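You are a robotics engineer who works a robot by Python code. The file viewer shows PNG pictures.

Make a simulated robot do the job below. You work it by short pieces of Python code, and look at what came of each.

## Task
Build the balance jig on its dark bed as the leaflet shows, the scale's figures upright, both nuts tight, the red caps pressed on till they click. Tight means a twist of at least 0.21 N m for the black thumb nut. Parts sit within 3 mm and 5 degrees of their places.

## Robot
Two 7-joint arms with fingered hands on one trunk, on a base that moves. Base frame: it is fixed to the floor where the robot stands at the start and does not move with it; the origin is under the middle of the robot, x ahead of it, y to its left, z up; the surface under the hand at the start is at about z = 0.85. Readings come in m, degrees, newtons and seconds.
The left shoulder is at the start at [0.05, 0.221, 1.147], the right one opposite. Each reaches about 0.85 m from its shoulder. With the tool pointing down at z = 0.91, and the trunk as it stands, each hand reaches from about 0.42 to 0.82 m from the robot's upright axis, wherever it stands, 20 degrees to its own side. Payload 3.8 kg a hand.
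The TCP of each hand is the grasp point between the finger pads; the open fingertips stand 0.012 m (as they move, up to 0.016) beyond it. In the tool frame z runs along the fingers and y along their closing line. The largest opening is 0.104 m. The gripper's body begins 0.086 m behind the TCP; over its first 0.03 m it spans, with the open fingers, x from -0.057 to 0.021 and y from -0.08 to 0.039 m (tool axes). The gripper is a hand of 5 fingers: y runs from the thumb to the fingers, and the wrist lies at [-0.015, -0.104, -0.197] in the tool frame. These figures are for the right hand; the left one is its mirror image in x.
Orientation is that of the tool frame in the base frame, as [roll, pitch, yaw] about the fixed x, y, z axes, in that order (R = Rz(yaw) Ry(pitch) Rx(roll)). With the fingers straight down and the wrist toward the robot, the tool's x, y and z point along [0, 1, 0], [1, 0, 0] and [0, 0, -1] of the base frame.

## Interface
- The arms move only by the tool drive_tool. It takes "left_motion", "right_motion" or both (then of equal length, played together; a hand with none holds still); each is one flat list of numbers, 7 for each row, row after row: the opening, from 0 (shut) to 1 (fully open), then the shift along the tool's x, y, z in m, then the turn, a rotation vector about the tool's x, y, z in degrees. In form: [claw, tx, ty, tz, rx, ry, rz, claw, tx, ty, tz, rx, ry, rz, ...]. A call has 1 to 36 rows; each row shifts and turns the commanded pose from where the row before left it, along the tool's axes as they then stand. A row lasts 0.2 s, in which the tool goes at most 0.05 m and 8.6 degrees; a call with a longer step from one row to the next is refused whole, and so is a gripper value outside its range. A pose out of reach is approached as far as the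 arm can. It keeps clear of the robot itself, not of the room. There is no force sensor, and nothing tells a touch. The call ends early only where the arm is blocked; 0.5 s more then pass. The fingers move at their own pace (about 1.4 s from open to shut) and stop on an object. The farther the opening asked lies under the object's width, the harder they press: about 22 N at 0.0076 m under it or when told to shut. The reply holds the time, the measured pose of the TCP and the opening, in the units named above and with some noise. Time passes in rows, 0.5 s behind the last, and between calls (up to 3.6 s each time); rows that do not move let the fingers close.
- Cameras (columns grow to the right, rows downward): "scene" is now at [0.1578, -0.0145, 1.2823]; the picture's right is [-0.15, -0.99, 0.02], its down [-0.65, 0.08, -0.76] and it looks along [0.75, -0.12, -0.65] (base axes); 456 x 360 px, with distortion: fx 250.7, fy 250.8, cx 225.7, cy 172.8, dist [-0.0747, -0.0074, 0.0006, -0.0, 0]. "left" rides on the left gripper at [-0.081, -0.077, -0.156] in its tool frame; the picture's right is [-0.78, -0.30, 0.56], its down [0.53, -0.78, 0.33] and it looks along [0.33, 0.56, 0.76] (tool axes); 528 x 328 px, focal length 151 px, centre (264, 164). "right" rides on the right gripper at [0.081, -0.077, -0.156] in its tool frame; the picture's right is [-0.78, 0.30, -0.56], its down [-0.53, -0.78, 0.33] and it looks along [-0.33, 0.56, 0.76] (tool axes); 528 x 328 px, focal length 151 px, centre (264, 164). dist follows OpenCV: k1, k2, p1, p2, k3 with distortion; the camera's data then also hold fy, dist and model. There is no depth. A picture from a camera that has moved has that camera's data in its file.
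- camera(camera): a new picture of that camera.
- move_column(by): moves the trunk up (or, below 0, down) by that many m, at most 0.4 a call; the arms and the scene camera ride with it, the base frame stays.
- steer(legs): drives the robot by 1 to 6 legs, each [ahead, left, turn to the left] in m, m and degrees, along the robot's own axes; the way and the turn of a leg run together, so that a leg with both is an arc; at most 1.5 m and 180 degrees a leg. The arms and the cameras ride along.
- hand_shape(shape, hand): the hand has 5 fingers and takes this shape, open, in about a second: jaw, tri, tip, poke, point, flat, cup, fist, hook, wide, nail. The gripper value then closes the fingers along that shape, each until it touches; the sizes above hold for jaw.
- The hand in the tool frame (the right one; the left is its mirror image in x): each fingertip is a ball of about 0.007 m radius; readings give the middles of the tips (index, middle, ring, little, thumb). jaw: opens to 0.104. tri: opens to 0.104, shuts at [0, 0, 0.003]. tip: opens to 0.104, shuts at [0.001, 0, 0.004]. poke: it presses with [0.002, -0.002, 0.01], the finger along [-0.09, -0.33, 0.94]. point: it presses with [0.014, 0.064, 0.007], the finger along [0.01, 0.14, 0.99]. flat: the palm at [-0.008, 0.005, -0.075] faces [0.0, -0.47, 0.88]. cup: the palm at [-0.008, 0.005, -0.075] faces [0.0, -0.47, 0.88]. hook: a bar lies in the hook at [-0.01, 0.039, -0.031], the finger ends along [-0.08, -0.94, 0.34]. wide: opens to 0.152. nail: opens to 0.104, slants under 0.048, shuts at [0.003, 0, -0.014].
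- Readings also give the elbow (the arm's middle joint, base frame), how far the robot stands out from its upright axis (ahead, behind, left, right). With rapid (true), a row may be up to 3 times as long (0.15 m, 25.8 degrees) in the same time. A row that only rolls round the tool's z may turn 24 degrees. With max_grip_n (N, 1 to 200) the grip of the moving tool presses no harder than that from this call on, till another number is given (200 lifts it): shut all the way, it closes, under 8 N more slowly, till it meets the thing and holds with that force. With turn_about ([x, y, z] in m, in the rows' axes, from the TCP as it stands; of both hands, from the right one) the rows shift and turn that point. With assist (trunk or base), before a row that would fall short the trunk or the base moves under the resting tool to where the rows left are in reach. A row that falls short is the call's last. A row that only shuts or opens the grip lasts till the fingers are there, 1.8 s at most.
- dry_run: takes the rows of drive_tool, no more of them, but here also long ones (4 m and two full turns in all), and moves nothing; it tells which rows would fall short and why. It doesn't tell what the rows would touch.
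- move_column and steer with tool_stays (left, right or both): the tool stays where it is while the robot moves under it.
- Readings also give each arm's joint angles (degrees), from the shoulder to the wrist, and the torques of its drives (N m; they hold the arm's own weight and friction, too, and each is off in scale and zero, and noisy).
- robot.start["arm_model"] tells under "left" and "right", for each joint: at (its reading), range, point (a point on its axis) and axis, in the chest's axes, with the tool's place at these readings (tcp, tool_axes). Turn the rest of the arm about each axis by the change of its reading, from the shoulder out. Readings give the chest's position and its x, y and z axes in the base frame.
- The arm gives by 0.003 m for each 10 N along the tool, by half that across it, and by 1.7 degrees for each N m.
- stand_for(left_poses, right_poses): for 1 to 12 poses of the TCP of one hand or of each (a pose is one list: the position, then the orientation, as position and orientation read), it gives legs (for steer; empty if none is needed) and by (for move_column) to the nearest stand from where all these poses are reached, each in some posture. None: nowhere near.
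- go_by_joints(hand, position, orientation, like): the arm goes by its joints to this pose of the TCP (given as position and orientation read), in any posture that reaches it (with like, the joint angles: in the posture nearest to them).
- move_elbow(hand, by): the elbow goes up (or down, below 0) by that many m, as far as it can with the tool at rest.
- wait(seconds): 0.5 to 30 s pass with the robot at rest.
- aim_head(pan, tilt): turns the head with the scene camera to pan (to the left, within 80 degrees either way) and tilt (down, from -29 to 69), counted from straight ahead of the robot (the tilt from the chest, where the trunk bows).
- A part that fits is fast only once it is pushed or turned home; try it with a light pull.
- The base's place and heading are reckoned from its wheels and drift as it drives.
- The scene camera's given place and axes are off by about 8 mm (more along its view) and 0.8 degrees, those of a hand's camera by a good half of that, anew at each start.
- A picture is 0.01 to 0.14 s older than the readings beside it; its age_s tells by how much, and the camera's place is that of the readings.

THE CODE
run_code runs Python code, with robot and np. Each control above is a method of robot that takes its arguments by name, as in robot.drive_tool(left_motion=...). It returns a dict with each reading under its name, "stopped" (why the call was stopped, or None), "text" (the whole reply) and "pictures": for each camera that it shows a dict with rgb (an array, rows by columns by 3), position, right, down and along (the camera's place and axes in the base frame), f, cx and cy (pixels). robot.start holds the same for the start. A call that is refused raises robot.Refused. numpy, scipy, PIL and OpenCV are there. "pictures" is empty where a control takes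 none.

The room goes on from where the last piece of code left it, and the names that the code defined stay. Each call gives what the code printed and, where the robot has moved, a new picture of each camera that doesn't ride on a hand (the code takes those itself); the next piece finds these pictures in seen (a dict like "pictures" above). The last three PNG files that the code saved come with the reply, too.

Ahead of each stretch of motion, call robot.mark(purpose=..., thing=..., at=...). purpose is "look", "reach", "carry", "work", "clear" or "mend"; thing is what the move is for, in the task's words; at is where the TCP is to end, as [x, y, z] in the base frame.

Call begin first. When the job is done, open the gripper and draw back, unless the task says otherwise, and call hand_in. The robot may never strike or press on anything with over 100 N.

Request:
begin()

```text
The code runs in /workdir/runs/start0.
time: 0.0
left_position: [0.5516, 0.1827, 1.0957]
left_orientation: [179.9, 0.1, 89.9]
left_width: 0.1034
left_shape: jaw
left_fingertips: [[-0.0057, 0.0584, 0.0033], [0.0118, 0.0592, 0.004], [0.0276, 0.0604, -0.0002], [0.0426, 0.0569, -0.0185], [0.0003, -0.058, 0.0022]]
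left_joint angles: [76.9, 38.5, -37.5, 105.4, 50.3, -105.6, 40.4]
left_joint torques: [15.66, 1.92, 6.17, 1.21, -0.51, 0.73, -0.29]
left_elbow: [0.2796, 0.3894, 1.0827]
right_position: [0.4568, -0.1947, 1.1476]
right_orientation: [180.0, 0.0, 90.0]
right_width: 0.1033
right_shape: jaw
right_fingertips: [[0.0056, 0.058, 0.0023], [-0.0114, 0.0589, 0.0035], [-0.028, 0.0592, -0.0001], [-0.0428, 0.0575, -0.019], [-0.0007, -0.0591, 0.0016]]
right_joint angles: [88.3, 51.9, -41.2, 120.1, -109.9, 110.2, -127.4]
right_joint torques: [14.33, 0.85, 4.56, -0.53, -0.25, -0.45, 0.02]
right_elbow: [0.2457, -0.4408, 1.1367]
trunk travel left (down, up): [-0.225, 0.231]
robot x, y, heading: [-0.0014, -0.0009, -0.1]
stands out: [0.628, 0.323, 0.468, 0.517]
chest position: [0.0102, -0.0003, 1.1523]
chest axes: [[0.99, 0.0, -0.1411], [0.0, 1.0, 0.0], [0.1411, 0.0, 0.99]]
head pan, tilt: [-8.5, 32.9]
at 0 s; pictures: scene
```

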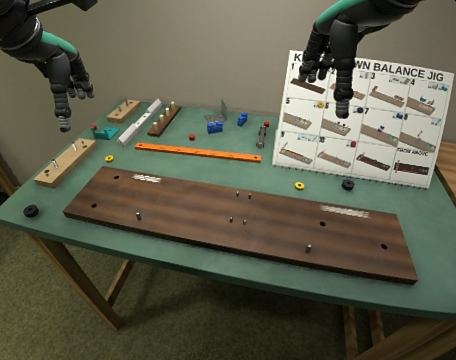

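```python
import numpy as np, cv2, json
from PIL import Image
print(robot.start.keys())
print(json.dumps(robot.start['arm_model'],default=lambda x: np.array(x).tolist())[:3000])
def save(p,name,s=3,crop=None):
    im=Image.fromarray(p['rgb'])
    if crop: im=im.crop(crop)
    im=im.resize((int(im.width*s),int(im.height*s)),Image.LANCZOS); im.save(name)
P={}
for c in ['scene','left','right']:
    r=robot.camera(camera=c)
    P[c]=r['pictures'][c]
    print({k:v for k,v in P[c].items() if k!='rgb'})
    save(P[c],c+'0.png',3)
print(r['text'])
```

```text
dict_keys(['stopped', 'text', 'time', 'left_position', 'left_orientation', 'left_width', 'left_shape', 'left_fingertips', 'left_joint angles', 'left_joint torques', 'left_elbow', 'right_position', 'right_orientation', 'right_width', 'right_shape', 'right_fingertips', 'right_joint angles', 'right_joint torques', 'right_elbow', 'trunk travel left (down, up)', 'robot x, y, heading', 'stands out', 'chest position', 'chest axes', 'head pan, tilt', 'pictures', 'arm_model'])
{"left": {"at": [76.94, 38.53, -37.52, 105.39, 50.3, -105.6, 40.44], "range": [[-66.0, 170.0], [-23.0, 147.0], [-147.0, 147.0], [2.0, 144.0], [-164.0, 164.0], [-115.0, 115.0], [-172.0, 172.0]], "point": [[0.0397, 0.1521, 0.0002], [0.0397, 0.2211, 0.0002], [0.1064, 0.2757, -0.0152], [0.2784, 0.3889, -0.031], [0.3388, 0.3374, 0.0438], [0.4116, 0.1981, 0.2019], [0.4506, 0.1981, 0.1631]], "axis": [[0.0, -1.0, 0.0], [0.2258, 0.0, 0.9742], [-0.7621, -0.623, 0.1766], [0.3438, -0.6204, -0.7049], [-0.3268, 0.6246, -0.7092], [-0.4577, -0.7612, -0.4595], [-0.7085, 0.0, 0.7057]], "slides": [false, false, false, false, false, false, false], "tcp": [0.5429, 0.1831, 0.0214], "tool_axes": [[0.0, 1.0, -0.0001], [0.99, 0.0001, 0.1411], [0.1411, -0.0001, -0.99]]}, "right": {"at":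 [88.34, 51.89, -41.2, 120.07, -109.93, 110.17, -127.37], "range": [[-66.0, 170.0], [-23.0, 147.0], [-147.0, 147.0], [2.0, 144.0], [-164.0, 164.0], [-115.0, 115.0], [-172.0, 172.0]], "point": [[0.0397, -0.1521, 0.0002], [0.0397, -0.2211, 0.0002], [0.0937, -0.29, -0.0013], [0.2358, -0.4388, 0.0169], [0.2761, -0.3747, 0.0952], [0.3113, -0.2083, 0.2395], [0.3503, -0.2083, 0.2007]], "axis": [[0.0, -1.0, 0.0], [-0.0287, 0.0, -0.9996], [0.6169, -0.7868, -0.0177], [-0.5729, -0.4644, 0.6753], [0.1579, 0.746, 0.6469], [-0.5608, 0.607, -0.5631], [0.7085, 0.0, -0.7057]], "slides": [false, false, false, false, false, false, false], "tcp": [0.4426, -0.1933, 0.059], "tool_axes": [[0.0, 1.0, 0.0], [0.99, 0.0, 0.1411], [0.1411, 0.0, -0.99]]}}
{'position': array([ 0.1578, -0.0145,  1.2823]), 'right': array([-0.1468, -0.9889,  0.0209]), 'down': array([-0.6503,  0.0806, -0.7554]), 'along': array([ 0.7454, -0.1245, -0.6549]), 'f': 250.7, 'cx': 225.7, 'cy': 172.8, 'fy': 250.8, 'dist': array([-0.0747, -0.0074,  0.0006, -0.    ,  0.    ]), 'model': 'radial', 'age_s': 0.035}
{'position': array([0.4745, 0.1027, 1.251 ]), 'right': array([-0.2965, -0.7756, -0.5572]), 'down': array([-0.7767,  0.5353, -0.3318]), 'along': array([ 0.5556,  0.3345, -0.7612]), 'f': 150.6, 'cx': 264.0, 'cy': 164.0, 'age_s': 0.027}
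{'position': array([ 0.3794, -0.1133,  1.3022]), 'right': array([ 0.2964, -0.7755,  0.5574]), 'down': array([-0.7774, -0.5349, -0.3308]), 'along': array([ 0.5548, -0.3353, -0.7615]), 'f': 150.6, 'cx': 264.0, 'cy': 164.0, 'age_s': 0.032}
taken
at 0 s; pictures: scene0.png, left0.png, right0.png
```

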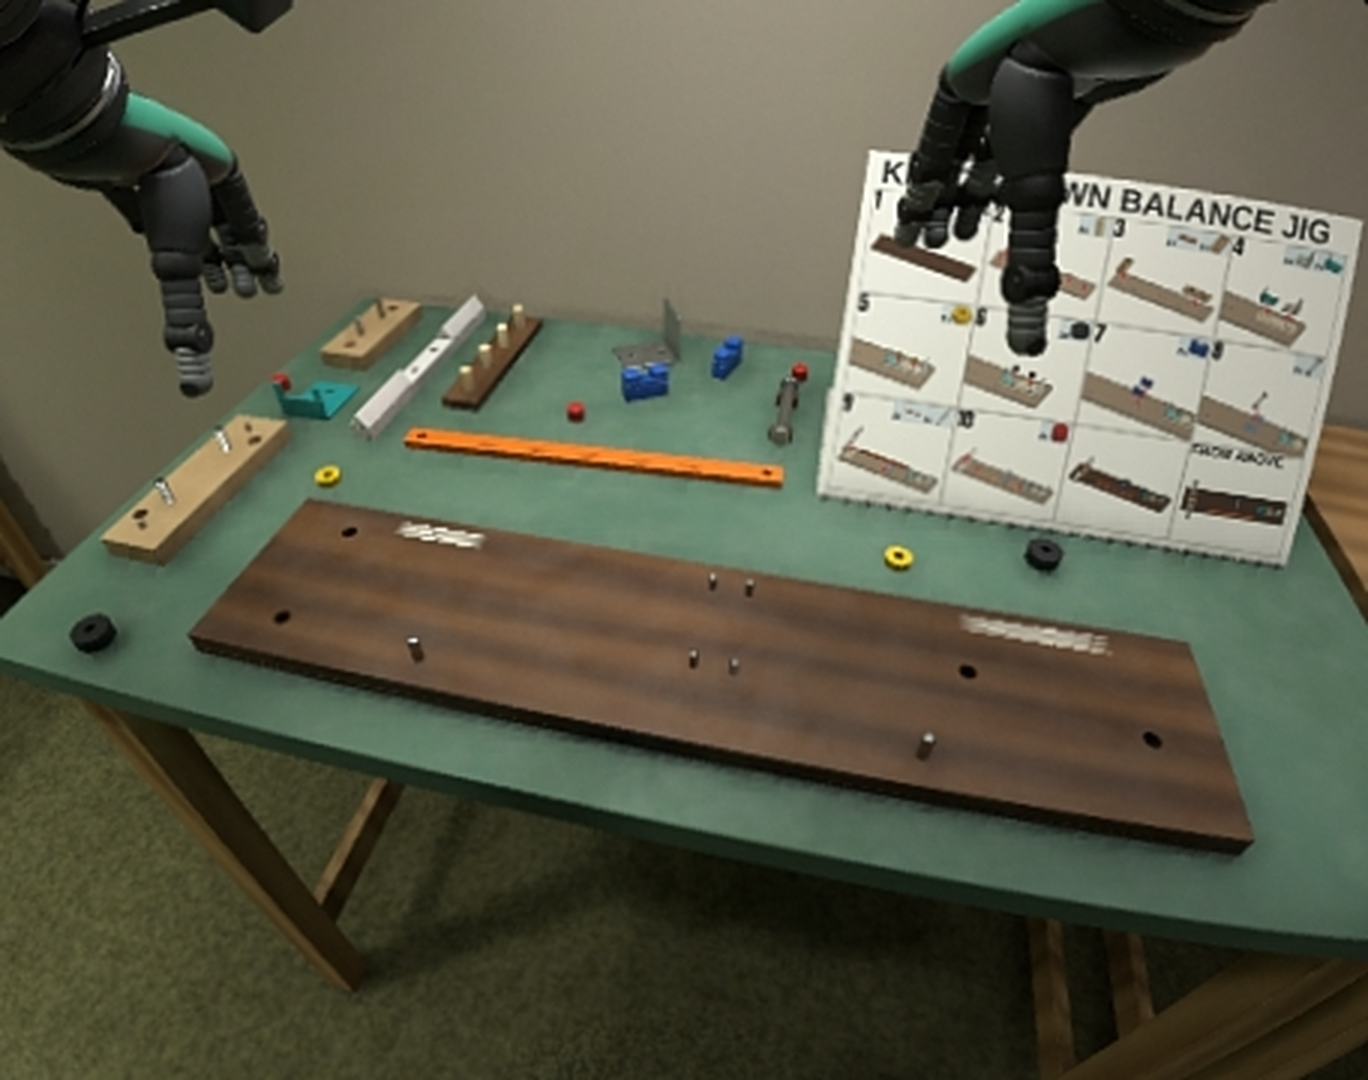

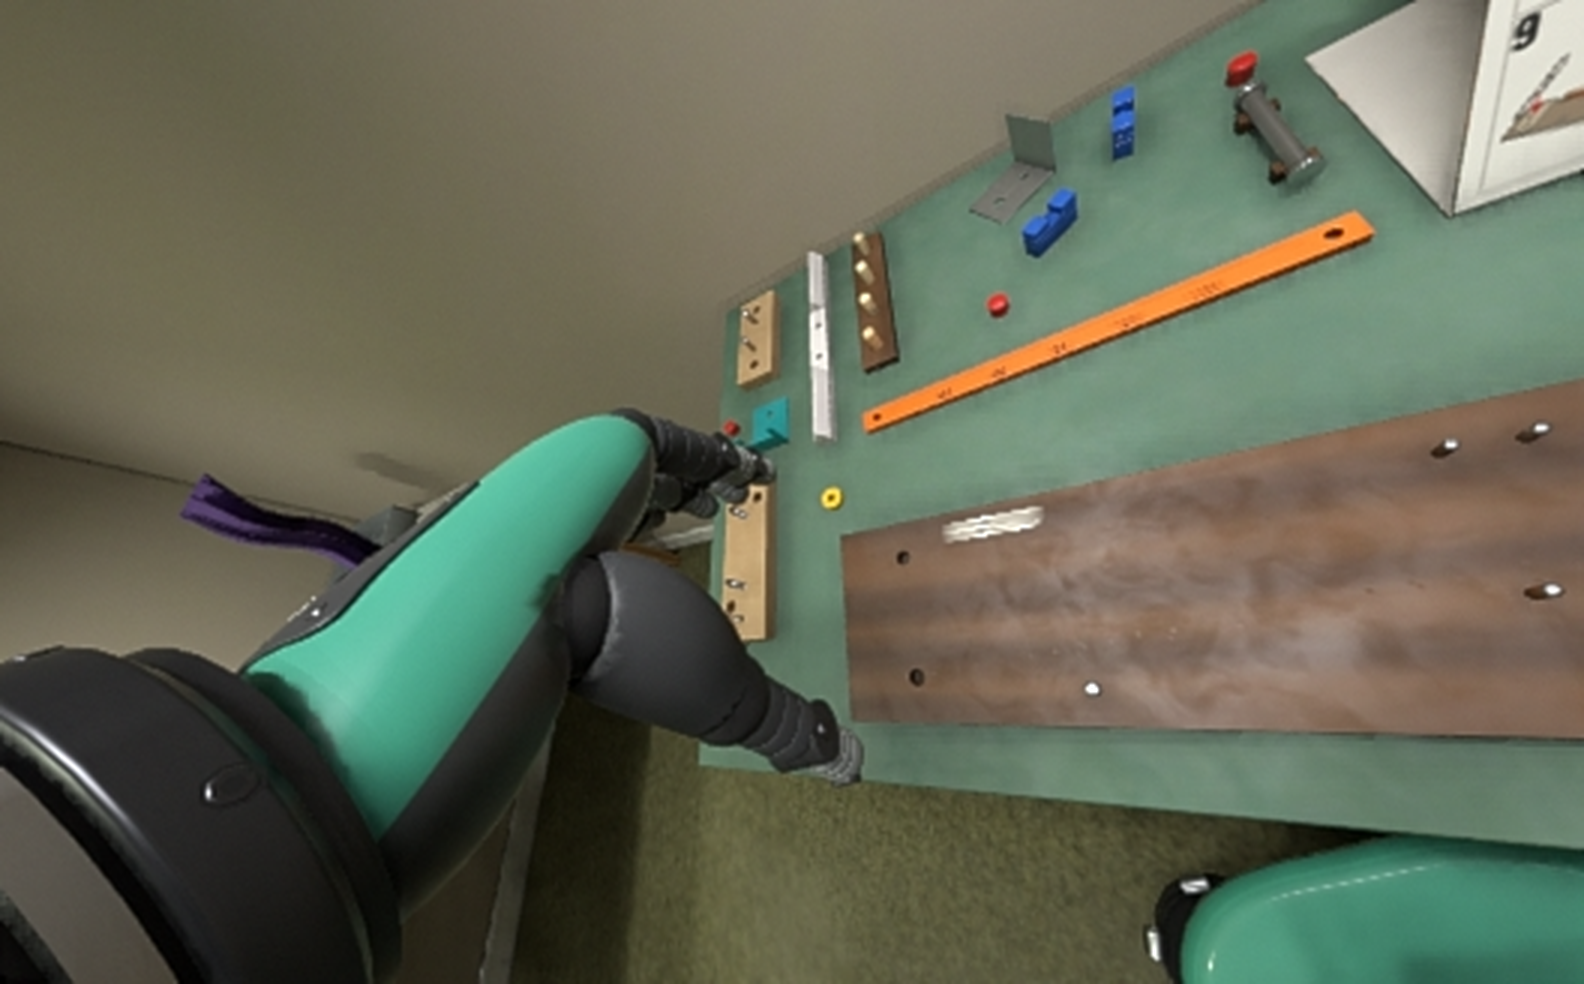

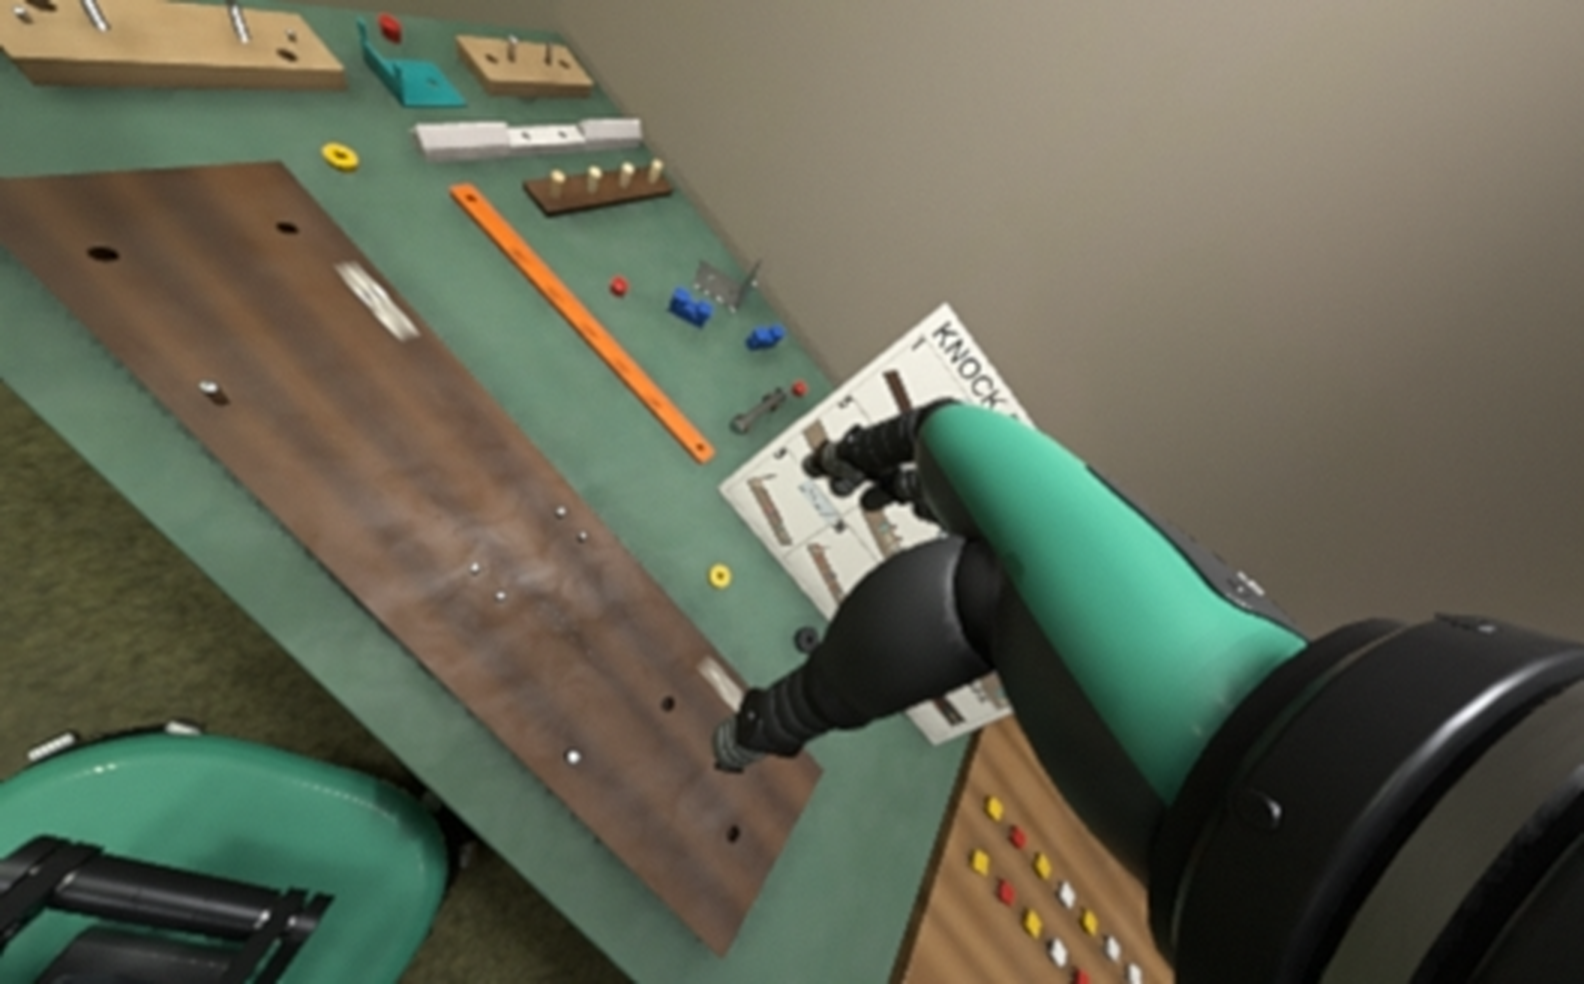

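```python
import pickle, time
from scipy.spatial.transform import Rotation as Rot
np.set_printoptions(precision=4,suppress=True,linewidth=160)
LOG=[]
ST={}
def upd(r):
    for k,v in r.items():
        if k not in('pictures','text','arm_model'): ST[k]=v
    return r
upd(robot.start)
def shot(c,n=4,tag=''):
    ps=[]
    for i in range(n):
        r=robot.camera(camera=c); ps.append(r['pictures'][c])
    p=dict(ps[-1])
    p['rgb']=np.clip(np.mean([q['rgb'].astype(float) for q in ps],0)+.5,0,255).astype(np.uint8)
    for k in['position','right','down','along']: p[k]=np.mean([q[k] for q in ps],0)
    p['cam']=c;p['tag']=tag;p['st']=dict(ST);p['id']=len(LOG)
    LOG.append(p)
    return p
print(r.keys())
def Rc(p): 
    M=np.array([p['right'],p['down'],p['along']]).T
    u,s,vt=np.linalg.svd(M); return u@vt
def K(p): return np.array([[p['f'],0,p['cx']],[0,p.get('fy',p['f']),p['cy']],[0,0,1.]])
def proj(p,X):
    X=np.atleast_2d(np.array(X,float)); c=(X-p['position'])@Rc(p)
    x=c[:,0]/c[:,2];y=c[:,1]/c[:,2]
    if 'dist' in p:
        k1,k2,p1,p2,k3=p['dist']; r2=x*x+y*y; s=1+k1*r2+k2*r2**2+k3*r2**3
        x,y=x*s+2*p1*x*y+p2*(r2+2*x*x), y*s+p1*(r2+2*y*y)+2*p2*x*y
    return np.c_[x*p['f']+p['cx'],y*p.get('fy',p['f'])+p['cy']]
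def ray(p,uv):
    uv=np.atleast_2d(np.array(uv,float))
    if 'dist' in p: n=cv2.undistortPoints(uv.reshape(-1,1,2),K(p),np.array(p['dist'])).reshape(-1,2)
    else: n=(uv-[p['cx'],p['cy']])/p['f']
    d=np.c_[n,np.ones(len(n))]@Rc(p).T
    return d/np.linalg.norm(d,axis=1)[:,None]
def onz(p,uv,z):
    d=ray(p,uv); t=(z-p['position'][2])/d[:,2]
    return p['position']+d*t[:,None]
def tri(obs):
    A=np.zeros((3,3));b=np.zeros(3)
    for p,uv in obs:
        d=ray(p,uv)[0];M=np.eye(3)-np.outer(d,d);A+=M;b+=M@p['position']
    X=np.linalg.solve(A,b)
    return X,[ (proj(p,X)[0]-uv).round(1) for p,uv in obs]
def ortho(p,xr,yr,z,res=0.001):
    xs=np.arange(xr[1],xr[0],-res); ys=np.arange(yr[1],yr[0],-res)
    Y,X=np.meshgrid(ys,xs); Pn=np.c_[X.ravel(),Y.ravel(),np.full(X.size,z)]
    uv=proj(p,Pn).astype(np.float32)
    c=(Pn-p['position'])@Rc(p); uv[c[:,2]<0.01]=-100
    return cv2.remap(p['rgb'],uv[:,0].reshape(X.shape),uv[:,1].reshape(X.shape),cv2.INTER_CUBIC)
S0=shot('scene',12);L0=shot('left',12);R0=shot('right',12)
save(S0,'a.png',7,(265,40,456,195))
def u3(x,y): return np.array([(x+.5)/3-.5,(y+.5)/3-.5])
pts={'holeFL':((349,532),(903,557),(287,228)),'holeNL':((282,617),(917,677),(103,254)),'yel1':((328,474),(832,497),(340,155)),'red1':((576,409),(998,303),(619,286)),'barL':((422,436),(877,417),(470,198)),'barR':((767,472),(1333,233),(700,447)),'leafBL':((818,495),(1452,214),(720,487)),'pinL':((413,641),(1093,688),(208,387))}
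for k,(a,b,c) in pts.items():
    print(k,tri([(S0,u3(*a)),(L0,u3(*b)),(R0,u3(*c))]), tri([(L0,u3(*b)),(R0,u3(*c))])[0])
for k,(a,c) in {'leafTL':((870,150),(945,303)),'leafBR':((1285,566),(935,744)),'holeFR':((967,671),(668,704)),'holeNR':((1152,739),(733,833))}.items():
    print(k,tri([(S0,u3(*a)),(R0,u3(*c))]))
```

```text
dict_keys(['stopped', 'text', 'taken', 'pictures'])
holeFL (array([0.6156, 0.1773, 0.8932]), [array([-4.5,  0.9]), array([ 3.3, -1.7]), array([ 1.3, -0.6])]) [0.6236 0.1913 0.8737]
holeNL (array([0.5277, 0.207 , 0.8967]), [array([-5.3,  1. ]), array([ 4.1, -1.8]), array([ 1.5, -1.3])]) [0.5319 0.2247 0.8733]
yel1 (array([0.7108, 0.2162, 0.8822]), [array([-4.3,  0.4]), array([ 2.9, -1.5]), array([ 1.1, -0.3])]) [0.7255 0.2337 0.8604]
red1 (array([ 0.797 , -0.0075,  0.8736]), [array([-2.7,  1. ]), array([ 1.8, -1.3]), array([ 1.2, -0. ])]) [ 0.8011 -0.0033  0.8674]
barL (array([0.7651, 0.1408, 0.8774]), [array([-3.8,  0.6]), array([ 2.4, -1.4]), array([1.3, 0. ])]) [0.7754 0.1508 0.8639]
barR (array([ 0.673 , -0.1763,  0.8735]), [array([-1.4,  1.2]), array([ 2. , -1.5]), array([ 0.6, -0.2])]) [ 0.6747 -0.1758  0.8684]
leafBL (array([ 0.6457, -0.2181,  0.866 ]), [array([-0.9,  0.9]), array([ 1.5, -1.9]), array([0.1, 0. ])]) [ 0.6469 -0.2183  0.8621]
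pinL (array([0.481 , 0.1079, 0.9109]), [array([-4.7,  1.9]), array([ 4.6, -2. ]), array([ 1.7, -1.2])]) [0.4813 0.1167 0.8955]
leafTL (array([ 0.7941, -0.2727,  1.1177]), [array([-0.9, -0.3]), array([0.4, 0.8])])
leafBR (array([ 0.4991, -0.5914,  0.8773]), [array([ 1.6, -0.5]), array([-1. , -0.7])])
holeFR (array([ 0.421 , -0.2503,  0.9021]), [array([0.8, 0. ]), array([-0.4, -0.5])])
holeNR (array([ 0.3547, -0.345 ,  0.9018]), [array([ 1.5, -0.1]), array([-0.7, -0.8])])
at 0 s; pictures: a.png
```

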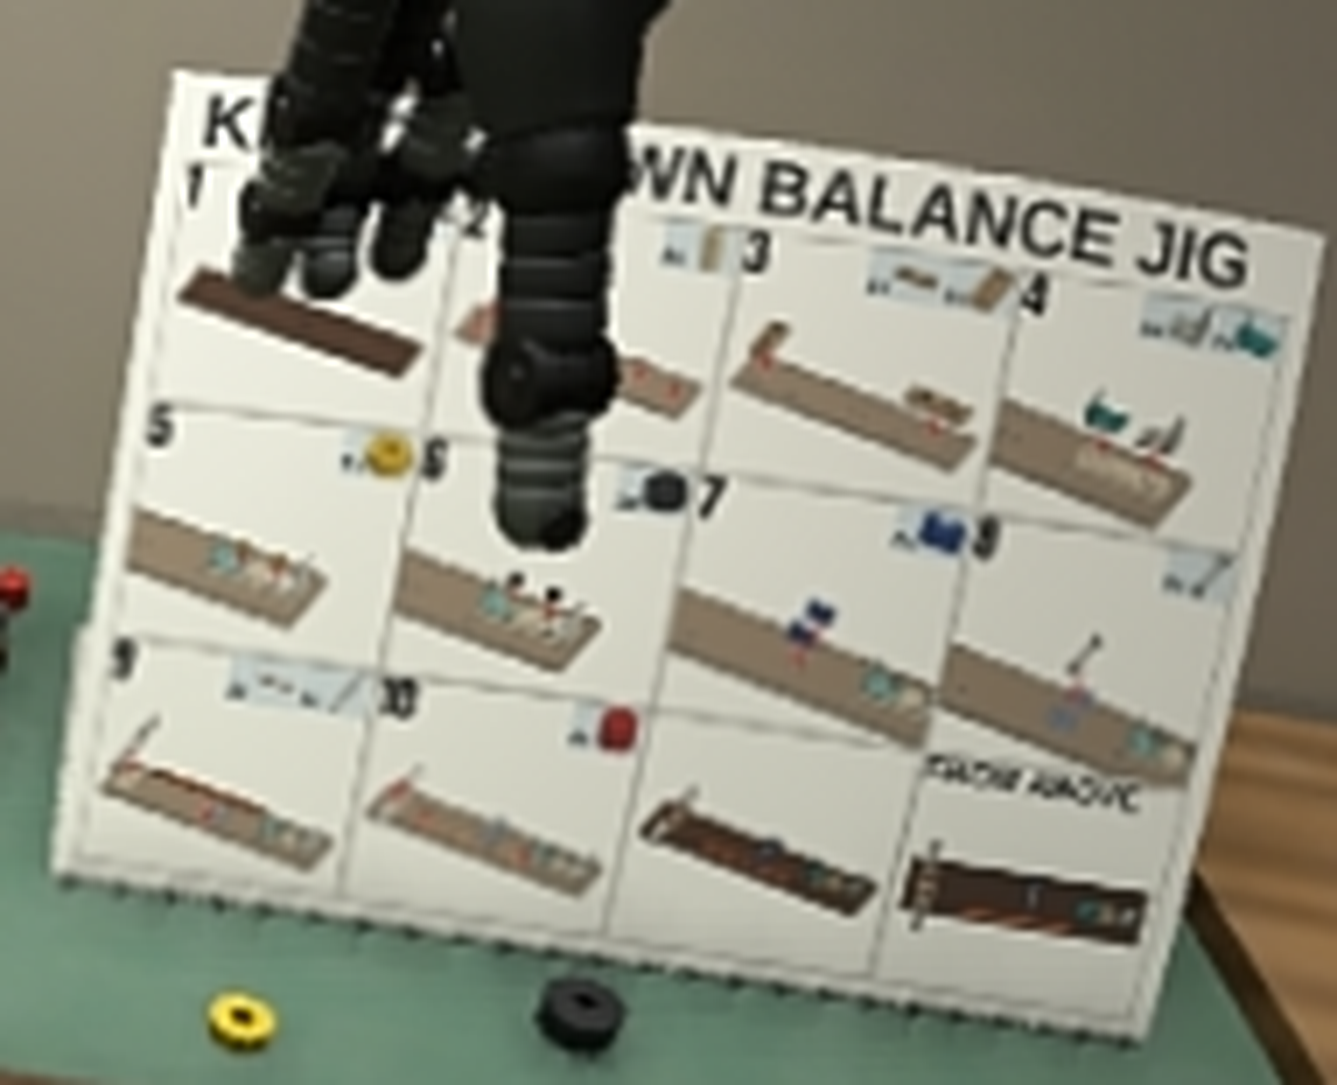

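```python
o=ortho(S0,(0.2,1.15),(-0.65,0.55),0.865,0.001); Image.fromarray(o).save('a.png')
o=ortho(L0,(0.2,1.15),(-0.65,0.55),0.865,0.001); Image.fromarray(o).save('b.png')
o=ortho(R0,(0.2,1.15),(-0.65,0.55),0.865,0.001); Image.fromarray(o).save('c.png')
```

```text
at 0 s; pictures: a.png, b.png, c.png
```

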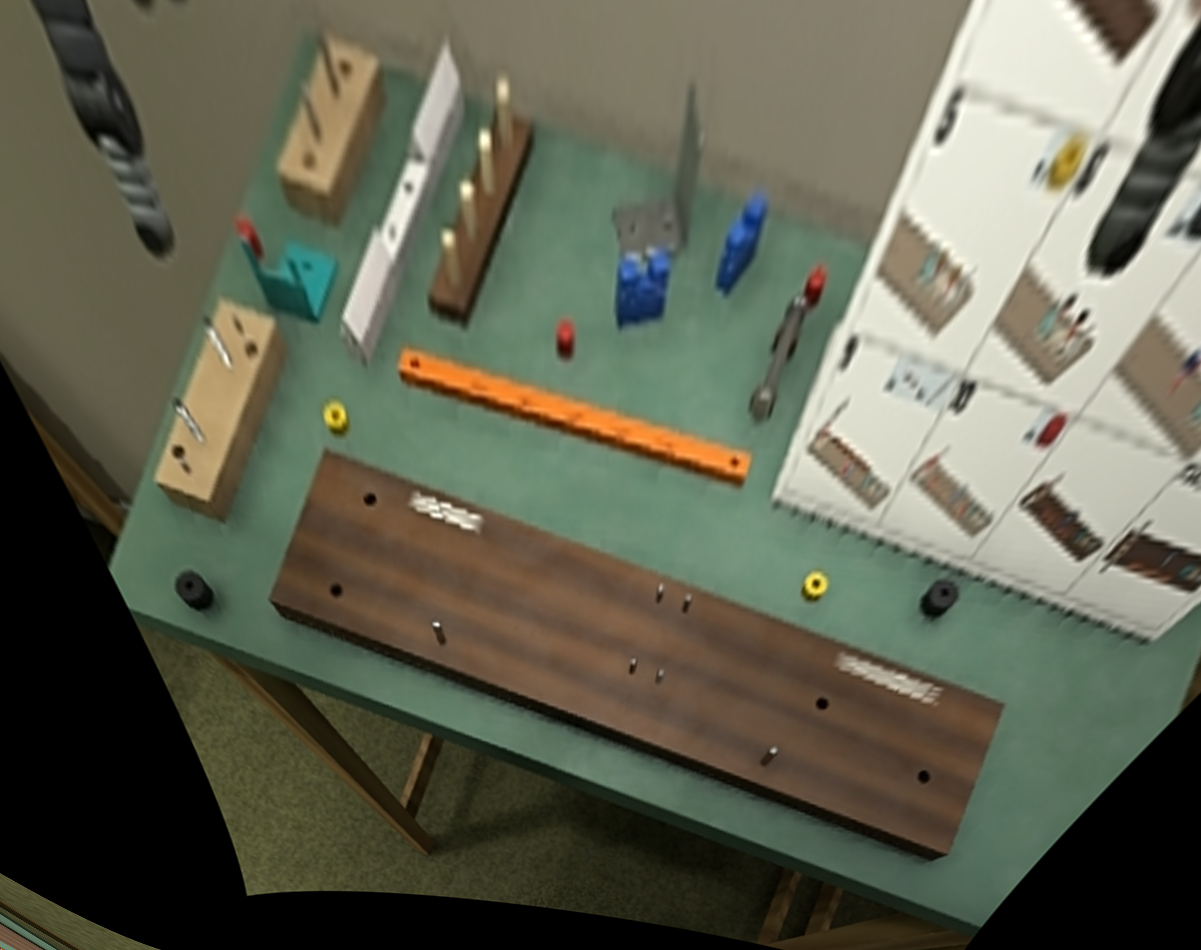

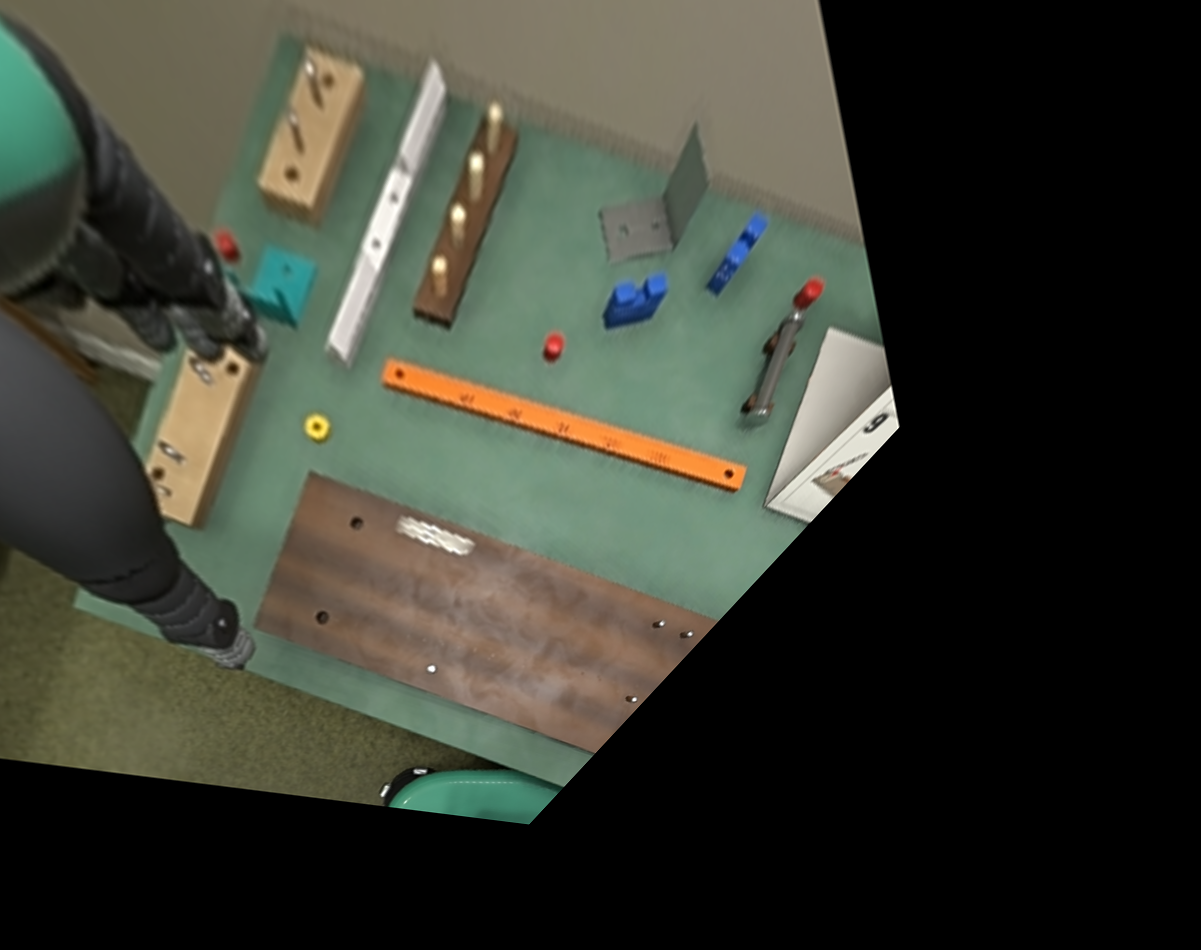

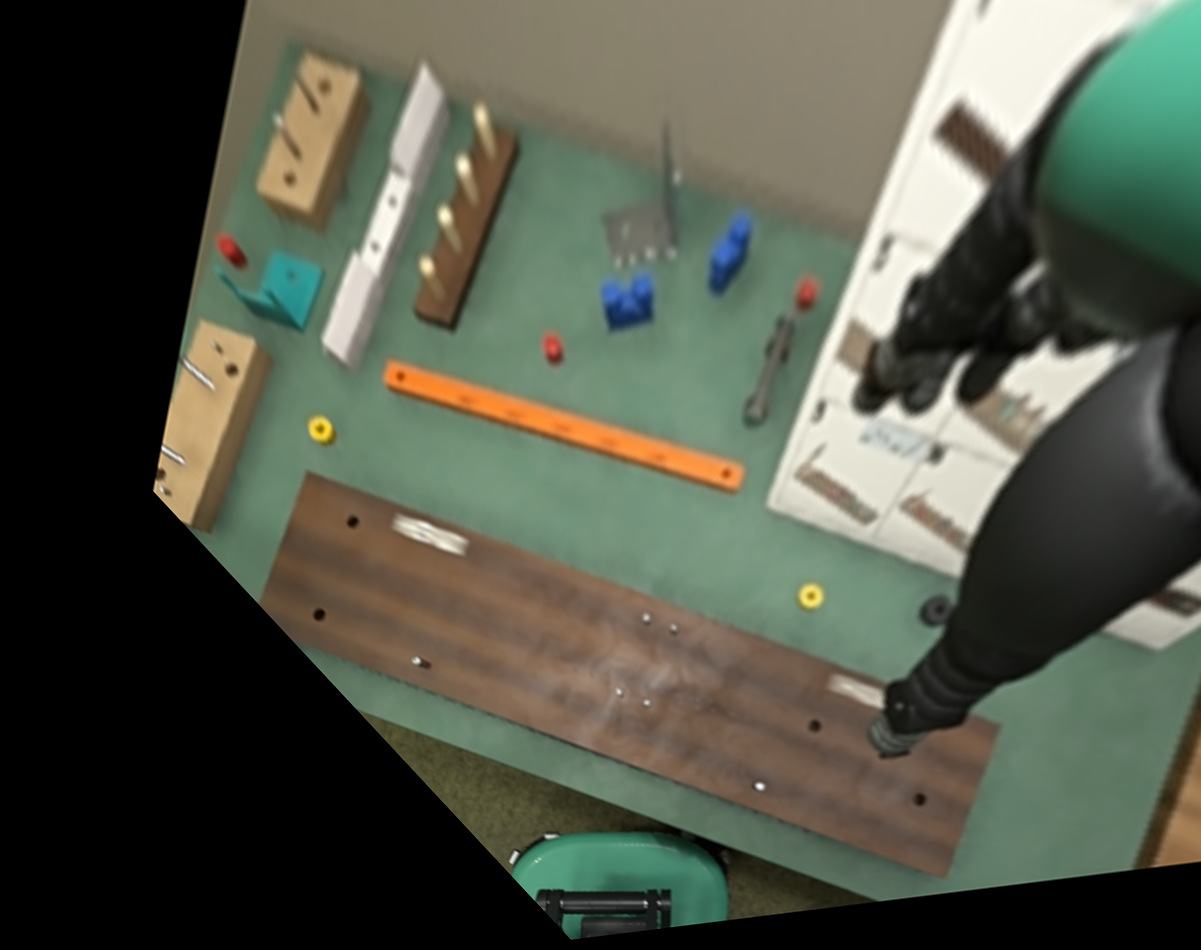

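```python
from scipy.optimize import least_squares, minimize
AM=robot.start['arm_model']
def rv(a): return Rot.from_rotvec(a).as_matrix()
def eul(o): return Rot.from_euler('xyz',o,degrees=True).as_matrix()
def toeul(R): return Rot.from_matrix(R).as_euler('xyz',degrees=True)
def rod(a,t):
    x,y,z=a;Kx=np.array([[0,-z,y],[z,0,-x],[-y,x,0]]);return np.eye(3)+np.sin(t)*Kx+(1-np.cos(t))*Kx@Kx
MOD={}
for h in('left','right'):
    m=AM[h]; ax=np.array(m['axis']);ax/=np.linalg.norm(ax,axis=1)[:,None]
    T=np.array(m['tool_axes']).T;u,s,vt=np.linalg.svd(T)
    MOD[h]=dict(at=np.array(m['at']),ax=ax,pt=np.array(m['point']),tcp=np.array(m['tcp']),T=u@vt,rng=np.array(m['range']))
def chest(): 
    A=np.array(ST['chest axes']).T;u,s,vt=np.linalg.svd(A);return np.array(ST['chest position']),u@vt
def fk(h,q,ch=None,full=False):
    m=MOD[h];cp,cR=ch if ch is not None else chest()
    R=cR.copy();t=cp.copy();pts=[];axs=[]
    for i in range(7):
        pts.append(R@m['pt'][i]+t);axs.append(R@m['ax'][i])
        Ri=rod(m['ax'][i],np.radians(q[i]-m['at'][i])); t=t+R@(m['pt'][i]-Ri@m['pt'][i]);R=R@Ri
    if full: return R@m['tcp']+t,R@m['T'],np.array(pts),np.array(axs)
    return R@m['tcp']+t,R@m['T']
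def ik(h,p,R,q0=None,ch=None,it=60,marg=3):
    m=MOD[h];q=np.array(ST[h+'_joint angles'] if q0 is None else q0,float)
    lo=m['rng'][:,0]+marg;hi=m['rng'][:,1]-marg
    for k in range(it):
        pp,RR,pts,axs=fk(h,q,ch,True)
        e=np.r_[p-pp,0.25*Rot.from_matrix(R@RR.T).as_rotvec()]
        if np.linalg.norm(e)<2e-4: break
        J=np.r_[np.cross(axs,pp-pts).T,0.25*axs.T]
        act=np.ones(7)
        for _ in range(3):
            Ja=J*act; dq=np.degrees(Ja.T@np.linalg.solve(Ja@Ja.T+1e-4*np.eye(6),e))
            bad=((q>=hi-1e-6)&(dq>0))|((q<=lo+1e-6)&(dq<0))
            if not bad.any(): break
            act[bad]=0
        dq*=min(1,15/max(1e-9,np.abs(dq).max()))
        q=np.clip(q+dq,lo,hi)
    return q,np.linalg.norm(e)
def pose(h): return np.array(ST[h+'_position']),eul(ST[h+'_orientation'])
for h in('left','right'): print(fk(h,ST[h+'_joint angles']),pose(h))
CAMT={}
for h,p in(('left',L0),('right',R0)):
    pp,RR=pose(h); CAMT[h]=(RR.T@(p['position']-pp),RR.T@Rc(p)); print(CAMT[h])
def vcam(h,pp,RR):
    c,M=CAMT[h];M=RR@M
    return dict(position=pp+RR@c,right=M[:,0],down=M[:,1],along=M[:,2],f=150.6,cx=264.,cy=164.)
maskR=np.zeros((328,528),np.uint8)
cv2.fillPoly(maskR,[(np.array([(790,450),(940,385),(1020,400),(1320,620),(1584,620),(1584,984),(1130,984),(1130,860),(980,690),(800,770),(700,780),(700,720),(830,570),(900,530),(850,510)])/3).astype(np.int32)],1)
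TH=np.radians(-20.5)
BL=np.array([0.647,-0.218,0.858]);BR=np.array([0.505,-0.602,0.858]);TL=np.array([0.795,-0.273,1.11])
ex=BR-BL;ey=TL-BL;nrm=np.cross(ex,ey);nrm/=np.linalg.norm(nrm);print(nrm,np.linalg.norm(ex),np.linalg.norm(ey))
pan=np.array([BL+ex*(i+.5)/4+ey*(0.02+(2-j+.5)*0.29) for j in range(3) for i in range(4)])
import itertools
HP=np.array(list(itertools.product([-0.058,0.024],[-0.068,0.074],[-0.06,0.011]))+[[0.11,-0.077,-0.156],[0.081,-0.05,-0.14],[0.081,-0.1,-0.18],[-0.015,-0.06,-0.2],[0.03,-0.104,-0.197],[-0.06,-0.104,-0.197],[-0.058,0.04,-0.12],[0.024,0.04,-0.12]])
def resol(pp,RR):
    c=vcam('right',pp,RR);e1=ex/np.linalg.norm(ex);e2=ey/np.linalg.norm(ey)
    a=proj(c,pan);dx=(proj(c,pan+.001*e1)-a)*1e3;dy=(proj(c,pan+.001*e2)-a)*1e3
    s=np.linalg.svd(np.stack([dx,dy],2),compute_uv=False)
    res=s[:,1]**.7*s[:,0]**.3
    ok=np.ones(12,bool)
    for d in([0,0],[.04,.025],[-.04,.025],[.04,-.025],[-.04,-.025]):
        X=pan+d[0]*e1+d[1]*e2;b=proj(c,X);z=(X-c['position'])@c['along']
        ins=(z>0.03)&(b[:,0]>0)&(b[:,0]<527)&(b[:,1]>0)&(b[:,1]<327)
        bi=np.clip(b,0,[527,327]).astype(int);ok&=ins&(maskR[bi[:,1],bi[:,0]]==0)
    return res*ok
rng=np.random.default_rng(0);cands=[]
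p0,R00=pose('right')
t0=time.time()
while time.time()-t0<40:
    RR=rv(rng.normal(size=3)*0.55)@R00
    pp=np.array([rng.uniform(.4,.75),rng.uniform(-.6,-.1),rng.uniform(.92,1.2)])
    W=pp+HP@RR.T
    cl=((W-BL)@nrm).min()
    if cl<0.03 or cl>0.08 or W[:,2].min()<0.92: continue
    rs=resol(pp,RR)
    if (rs>800).sum()<2: continue
    cands.append((pp,RR,rs))
print(len(cands))
```

```text
(array([0.5506, 0.1826, 1.0967]), array([[ 0.001 ,  1.    , -0.0004],
       [ 1.    , -0.001 , -0.0001],
       [-0.0001, -0.0004, -1.    ]])) (array([0.5516, 0.1827, 1.0957]), array([[ 0.0017,  1.    ,  0.0017],
       [ 1.    , -0.0017, -0.0017],
       [-0.0017,  0.0017, -1.    ]]))
(array([ 0.4565, -0.1936,  1.1479]), array([[-0.0007,  1.    , -0.0012],
       [ 1.    ,  0.0007, -0.0008],
       [-0.0008, -0.0012, -1.    ]])) (array([ 0.4568, -0.1947,  1.1476]), array([[ 0.,  1.,  0.],
       [ 1., -0., -0.],
       [ 0.,  0., -1.]]))
(array([-0.0804, -0.0767, -0.1553]), array([[-0.7752,  0.5345,  0.3368],
       [-0.2961, -0.7783,  0.5537],
       [ 0.5581,  0.3295,  0.7616]]))
(array([ 0.0814, -0.0774, -0.1546]), array([[-0.7755, -0.5349, -0.3353],
       [ 0.2964, -0.7774,  0.5548],
       [-0.5574,  0.3308,  0.7615]]))
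[-0.7948  0.2939  0.5309] 0.40941421567893804 0.2973768652736794
2093
at 0 s; pictures: none, as the robot has not moved
```

```python
good=[]
for pp,RR,rs in sorted(cands,key=lambda c:-np.minimum(c[2],1400).sum())[:1200]:
    q,e=ik('right',pp,RR,it=30,marg=6)
    if e<1e-3: good.append((pp,RR,rs,q))
print(len(good))
for g in good[:8]: print(g[0],toeul(g[1]).round(),g[2].round(),g[3].round())
w=np.array([.3,.7,1,1.3,1,1,1,1,1.3,1.3,1.3,1.5])
RS=np.array([g[2] for g in good])
best=None
sc=lambda r:(w*np.sqrt(np.minimum(r,1600))).sum(-1)
for trial in range(40):
    idx=list(rng.integers(0,len(good),3))
    for _ in range(4):
        for k in range(3):
            oth=RS[[idx[j] for j in range(3) if j!=k]].max(0)
            idx[k]=int(np.argmax(sc(np.maximum(RS,oth))))
    s=sc(RS[idx].max(0))
    if best is None or s>best[0]: best=(s,idx.copy())
for i in best[1]: g=good[i];print(g[0],toeul(g[1]).round(),g[2].round(),g[3].round())
print(RS[best[1]].max(0).round())
```

```text
762
[ 0.5853 -0.5288  1.1119] [150.  32. 100.] [526. 546. 566.   0. 639. 662. 681. 682. 794. 821. 840. 844.] [   4.  133.  -21.   97. -100.   -7. -162.]
[ 0.607  -0.5659  1.1194] [150.  33. 111.] [ 438.  505.  588.    0.  521.  608.  715.  834.  631.  748.  893. 1069.] [ -11.  138.  -24.   78. -119.  -34. -139.]
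[ 0.6051 -0.3992  1.1143] [159.  52.  93.] [ 607.  537.  450.    0.  776.  660.  549.  460. 1026.  836.  682.  561.] [  98.   71.  -78.  112. -150.   71. -166.]
[ 0.6265 -0.4113  1.1018] [-174.   61.  120.] [635. 573. 491. 424. 812. 710. 602. 512.   0. 898. 750. 628.] [ 148.   56. -141.  103. -134.   58. -166.]
[ 0.5689 -0.564   1.0875] [139.  28.  96.] [477. 509. 542.   0. 612. 655. 700. 728.   0. 877. 935. 976.] [  23.  113.  -32.   96. -115.   -9. -164.]
[ 0.5879 -0.5341  1.1006] [145.  40.  98.] [ 513.  544.  578.    0.    0.  714.  754.  763.    0.  981. 1031. 1054.] [  23.  107.  -21.  100. -129.    9. -166.]
[ 0.5856 -0.5879  1.0851] [138.  37. 102.] [ 417.  474.  544.    0.    0.  632.  740.  856.    0.  887. 1064. 1264.] [   6.  116.  -24.   86. -120.  -23. -163.]
[ 0.5759 -0.5451  1.1319] [147.  37. 102.] [471. 510. 554.   0. 585. 637. 690. 729.   0. 819. 891. 953.] [   7.  134.  -26.   96. -105.  -17. -162.]
[ 0.5202 -0.3895  0.9635] [155.  -2.  36.] [   0.    0.  448.  305. 1246.  705.  436.    0. 1111.  649.  411.    0.] [  84.   72.  -83.  122. -158.  100.  -78.]
[ 0.5856 -0.5879  1.0851] [138.  37. 102.] [ 417.  474.  544.    0.    0.  632.  740.  856.    0.  887. 1064. 1264.] [   6.  116.  -24.   86. -120.  -23. -163.]
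[ 0.6167 -0.5994  1.1446] [136.  51.  95.] [   0.  650.  745.  834.    0.    0. 1179. 1340.    0.    0.    0.    0.] [   5.  109.   -8.   84. -136.   -8. -165.]
[ 417.  650.  745.  834. 1246.  705. 1179. 1340. 1111.  887. 1064. 1264.]
at 0 s; pictures: none, as the robot has not moved
```

```python
from scipy.spatial.transform import Slerp
CMD={h:list(pose(h))+[1.0] for h in('left','right')}
def sync(h):
    p,R=pose(h);CMD[h][0]=p;CMD[h][1]=R
def dense(start,wps,blend=0.03):
    # wps: (p,R,g); corners are rounded
    W=[start]+list(wps);Ps=[np.array(w[0],float) for w in W];Rs=[w[1] for w in W];Gs=[w[2] for w in W]
    def at(i,t):
        return Ps[i]+(Ps[i+1]-Ps[i])*t, Rs[i]@rv(Rot.from_matrix(Rs[i].T@Rs[i+1]).as_rotvec()*t), Gs[i]+(Gs[i+1]-Gs[i])*t
    def mix(a,b,t): return a[0]+(b[0]-a[0])*t,a[1]@rv(Rot.from_matrix(a[1].T@b[1]).as_rotvec()*t),a[2]+(b[2]-a[2])*t
    n=len(W)-1;L=[max(np.linalg.norm(Ps[i+1]-Ps[i]),1e-6) for i in range(n)]
    bl=[0]+[min(blend,0.45*L[i],0.45*L[i+1]) for i in range(n-1)]+[0]
    out=[]
    for i in range(n):
        a=bl[i]/L[i];b=1-bl[i+1]/L[i]
        for t in np.linspace(a,b,30): out.append(at(i,t))
        if i<n-1:
            A=at(i,b);B=at(i,1);C=at(i+1,bl[i+1]/L[i+1])
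            for t in np.linspace(0,1,14)[1:-1]: out.append(mix(mix(A,B,t),mix(B,C,t),t))
    return out,mix
def plan(h,wps,v=0.04,w=7.5,blend=0.03,n=None,ease=True,start=None):
    st=start or CMD[h];full=[];R_,g_=st[1],st[2]
    for x in wps:
        R_=x[1] if len(x)>1 and x[1] is not None else R_
        g_=x[2] if len(x)>2 and x[2] is not None else g_
        full.append((x[0],R_,g_))
    D,mix=dense(st,full,blend)
    ds=[max(np.linalg.norm(b[0]-a[0])/v,np.degrees(Rot.from_matrix(a[1].T@b[1]).magnitude())/w,abs(b[2]-a[2])/0.15,1e-9) for a,b in zip(D,D[1:])]
    S=np.r_[0,np.cumsum(ds)];tot=S[-1]
    def prof(n):
        sp=np.ones(n)
        if ease and n>=3: sp[0]=0.55;sp[-1]=0.4
        if ease and n>=6: sp[1]=0.9;sp[-2]=0.75
        return sp
    if n is None:
        n=1
        while prof(n).sum()<tot-1e-6: n+=1
    sp=prof(n);ss=np.cumsum(sp)/sp.sum()*tot
    out=[]
    for s in ss:
        i=min(np.searchsorted(S,s-1e-12),len(D)-1);i=max(i,1)
        out.append(mix(D[i-1],D[i],np.clip((s-S[i-1])/(S[i]-S[i-1]),0,1)))
    return out
def torows(h,poses,start=None):
    p,R=(start or CMD[h])[:2];rows=[]
    for q,Q,g in poses:
        rows+=[float(np.clip(g,0,1))]+list(R.T@(q-p))+list(np.degrees(Rot.from_matrix(R.T@Q).as_rotvec()));p,R=q,Q
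    return [float(x) for x in rows]
def dry(**kw):
    a={h+'_motion':torows(h,ps) for h,ps in kw.items()}
    r=robot.dry_run(**a);print(r['text']);return r
def brief(h):
    p,R=pose(h);c=CMD[h]
    print(h,'p',p,'o',ST[h+'_orientation'],'w',ST[h+'_width'],'err mm',((p-c[0])*1e3).round(1),'deg',np.degrees(Rot.from_matrix(R@c[1].T).as_rotvec()).round(1),'q',np.round(ST[h+'_joint angles']))
def play(left=None,right=None,quiet=False,**kw):
    M={h:list(ps) for h,ps in(('left',left),('right',right)) if ps is not None}
    n=max(len(x) for x in M.values())
    for h in M: M[h]+=[M[h][-1]]*(n-len(M[h]))
    for i in range(0,n,36):
        a={h+'_motion':torows(h,ps[i:i+36]) for h,ps in M.items()}
        r=upd(robot.drive_tool(**a,**kw))
        for h,ps in M.items(): CMD[h]=list(ps[i:i+36][-1])
        if r['stopped']: print('STOPPED',r['stopped']);print(r['text'][:600]);break
    if not quiet:
        for h in M: brief(h)
    return r
A=(np.array([0.60,-0.39,1.115]),eul([159,50,93]),1.0)
B=(np.array([0.583,-0.55,1.10]),eul([143,37,99]),1.0)
for X in(A,B):
    W=X[0]+HP@X[1].T;print(((W-BL)@nrm).min(),resol(*X[:2]).round())
pa=plan('right',[A]);pb=plan('right',[B],start=A)
print([round(((q+HP@Q.T-BL)@nrm).min(),3) for q,Q,g in pa+pb])
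dry(right=pa+pb)
print(np.std([robot.camera(camera='right')['pictures']['right']['position'] for i in range(8)],0))
```

```text
0.0715402827489351 [576. 514. 438.   0. 723. 626. 529. 449. 932. 779. 649. 543.]
0.05661239828787952 [ 486.  525.  568.    0.    0.  683.  739.  773.    0.  928. 1006. 1065.]
[np.float64(0.219), np.float64(0.201), np.float64(0.181), np.float64(0.162), np.float64(0.143), np.float64(0.123), np.float64(0.099), np.float64(0.081), np.float64(0.072), np.float64(0.07), np.float64(0.066), np.float64(0.063), np.float64(0.061), np.float64(0.059), np.float64(0.057)]
right hand would fall short: row 13, 14 (row 13: joint 7 at its end (1 is at the shoulder); short by 0.034 m and 5.0 degrees; another posture of the arm reaches the last pose; with assist the robot looks for a place from which the rows are in reach)
right fingertips at the last pose, as now bent (base frame): [[0.627, -0.517, 1.123], [0.631, -0.53, 1.133], [0.63, -0.542, 1.146], [0.618, -0.548, 1.166], [0.542, -0.578, 1.071]]
[0. 0. 0.]
at 0 s; pictures: scene
```

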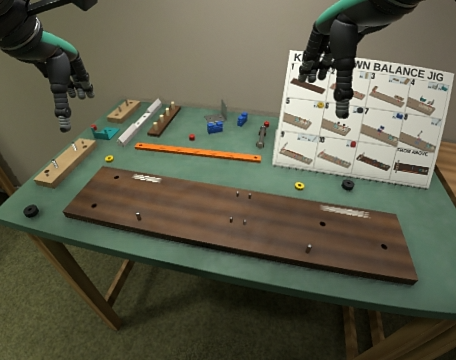

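```python
A=(np.array([0.612,-0.405,1.10]),eul([160,48,94]),1.0)
W=A[0]+HP@A[1].T;print(((W-BL)@nrm).min(),resol(*A[:2]).round())
pa=plan('right',[A])
r=robot.dry_run(right_motion=torows('right',pa));print(r['text'])
if 'fall short' not in r['text'] or 'no row' in r['text']:
    robot.mark(purpose='look',thing='leaflet',at=list(A[0]))
    play(right=pa)
    R1=shot('right',12);S1=shot('scene',8)
    save(R1,'a.png',3)
```

```text
0.05005758238957454 [ 613.  547.    0.    0.  774.  668.  562.  475. 1001.  831.  689.  574.]
every row is in reach
right fingertips at the last pose, as now bent (base frame): [[0.667, -0.383, 1.108], [0.669, -0.395, 1.12], [0.668, -0.404, 1.135], [0.66, -0.401, 1.158], [0.559, -0.424, 1.086]]
right p [ 0.6136 -0.4046  1.1005] o [159.9, 48.1, 94.1] w 0.1035 err mm [1.6 0.4 0.5] deg [-0.1 -0.1  0.2] q [  84.   71.  -63.  110. -150.   68. -169.]
at 2 s; pictures: scene, a.png
```

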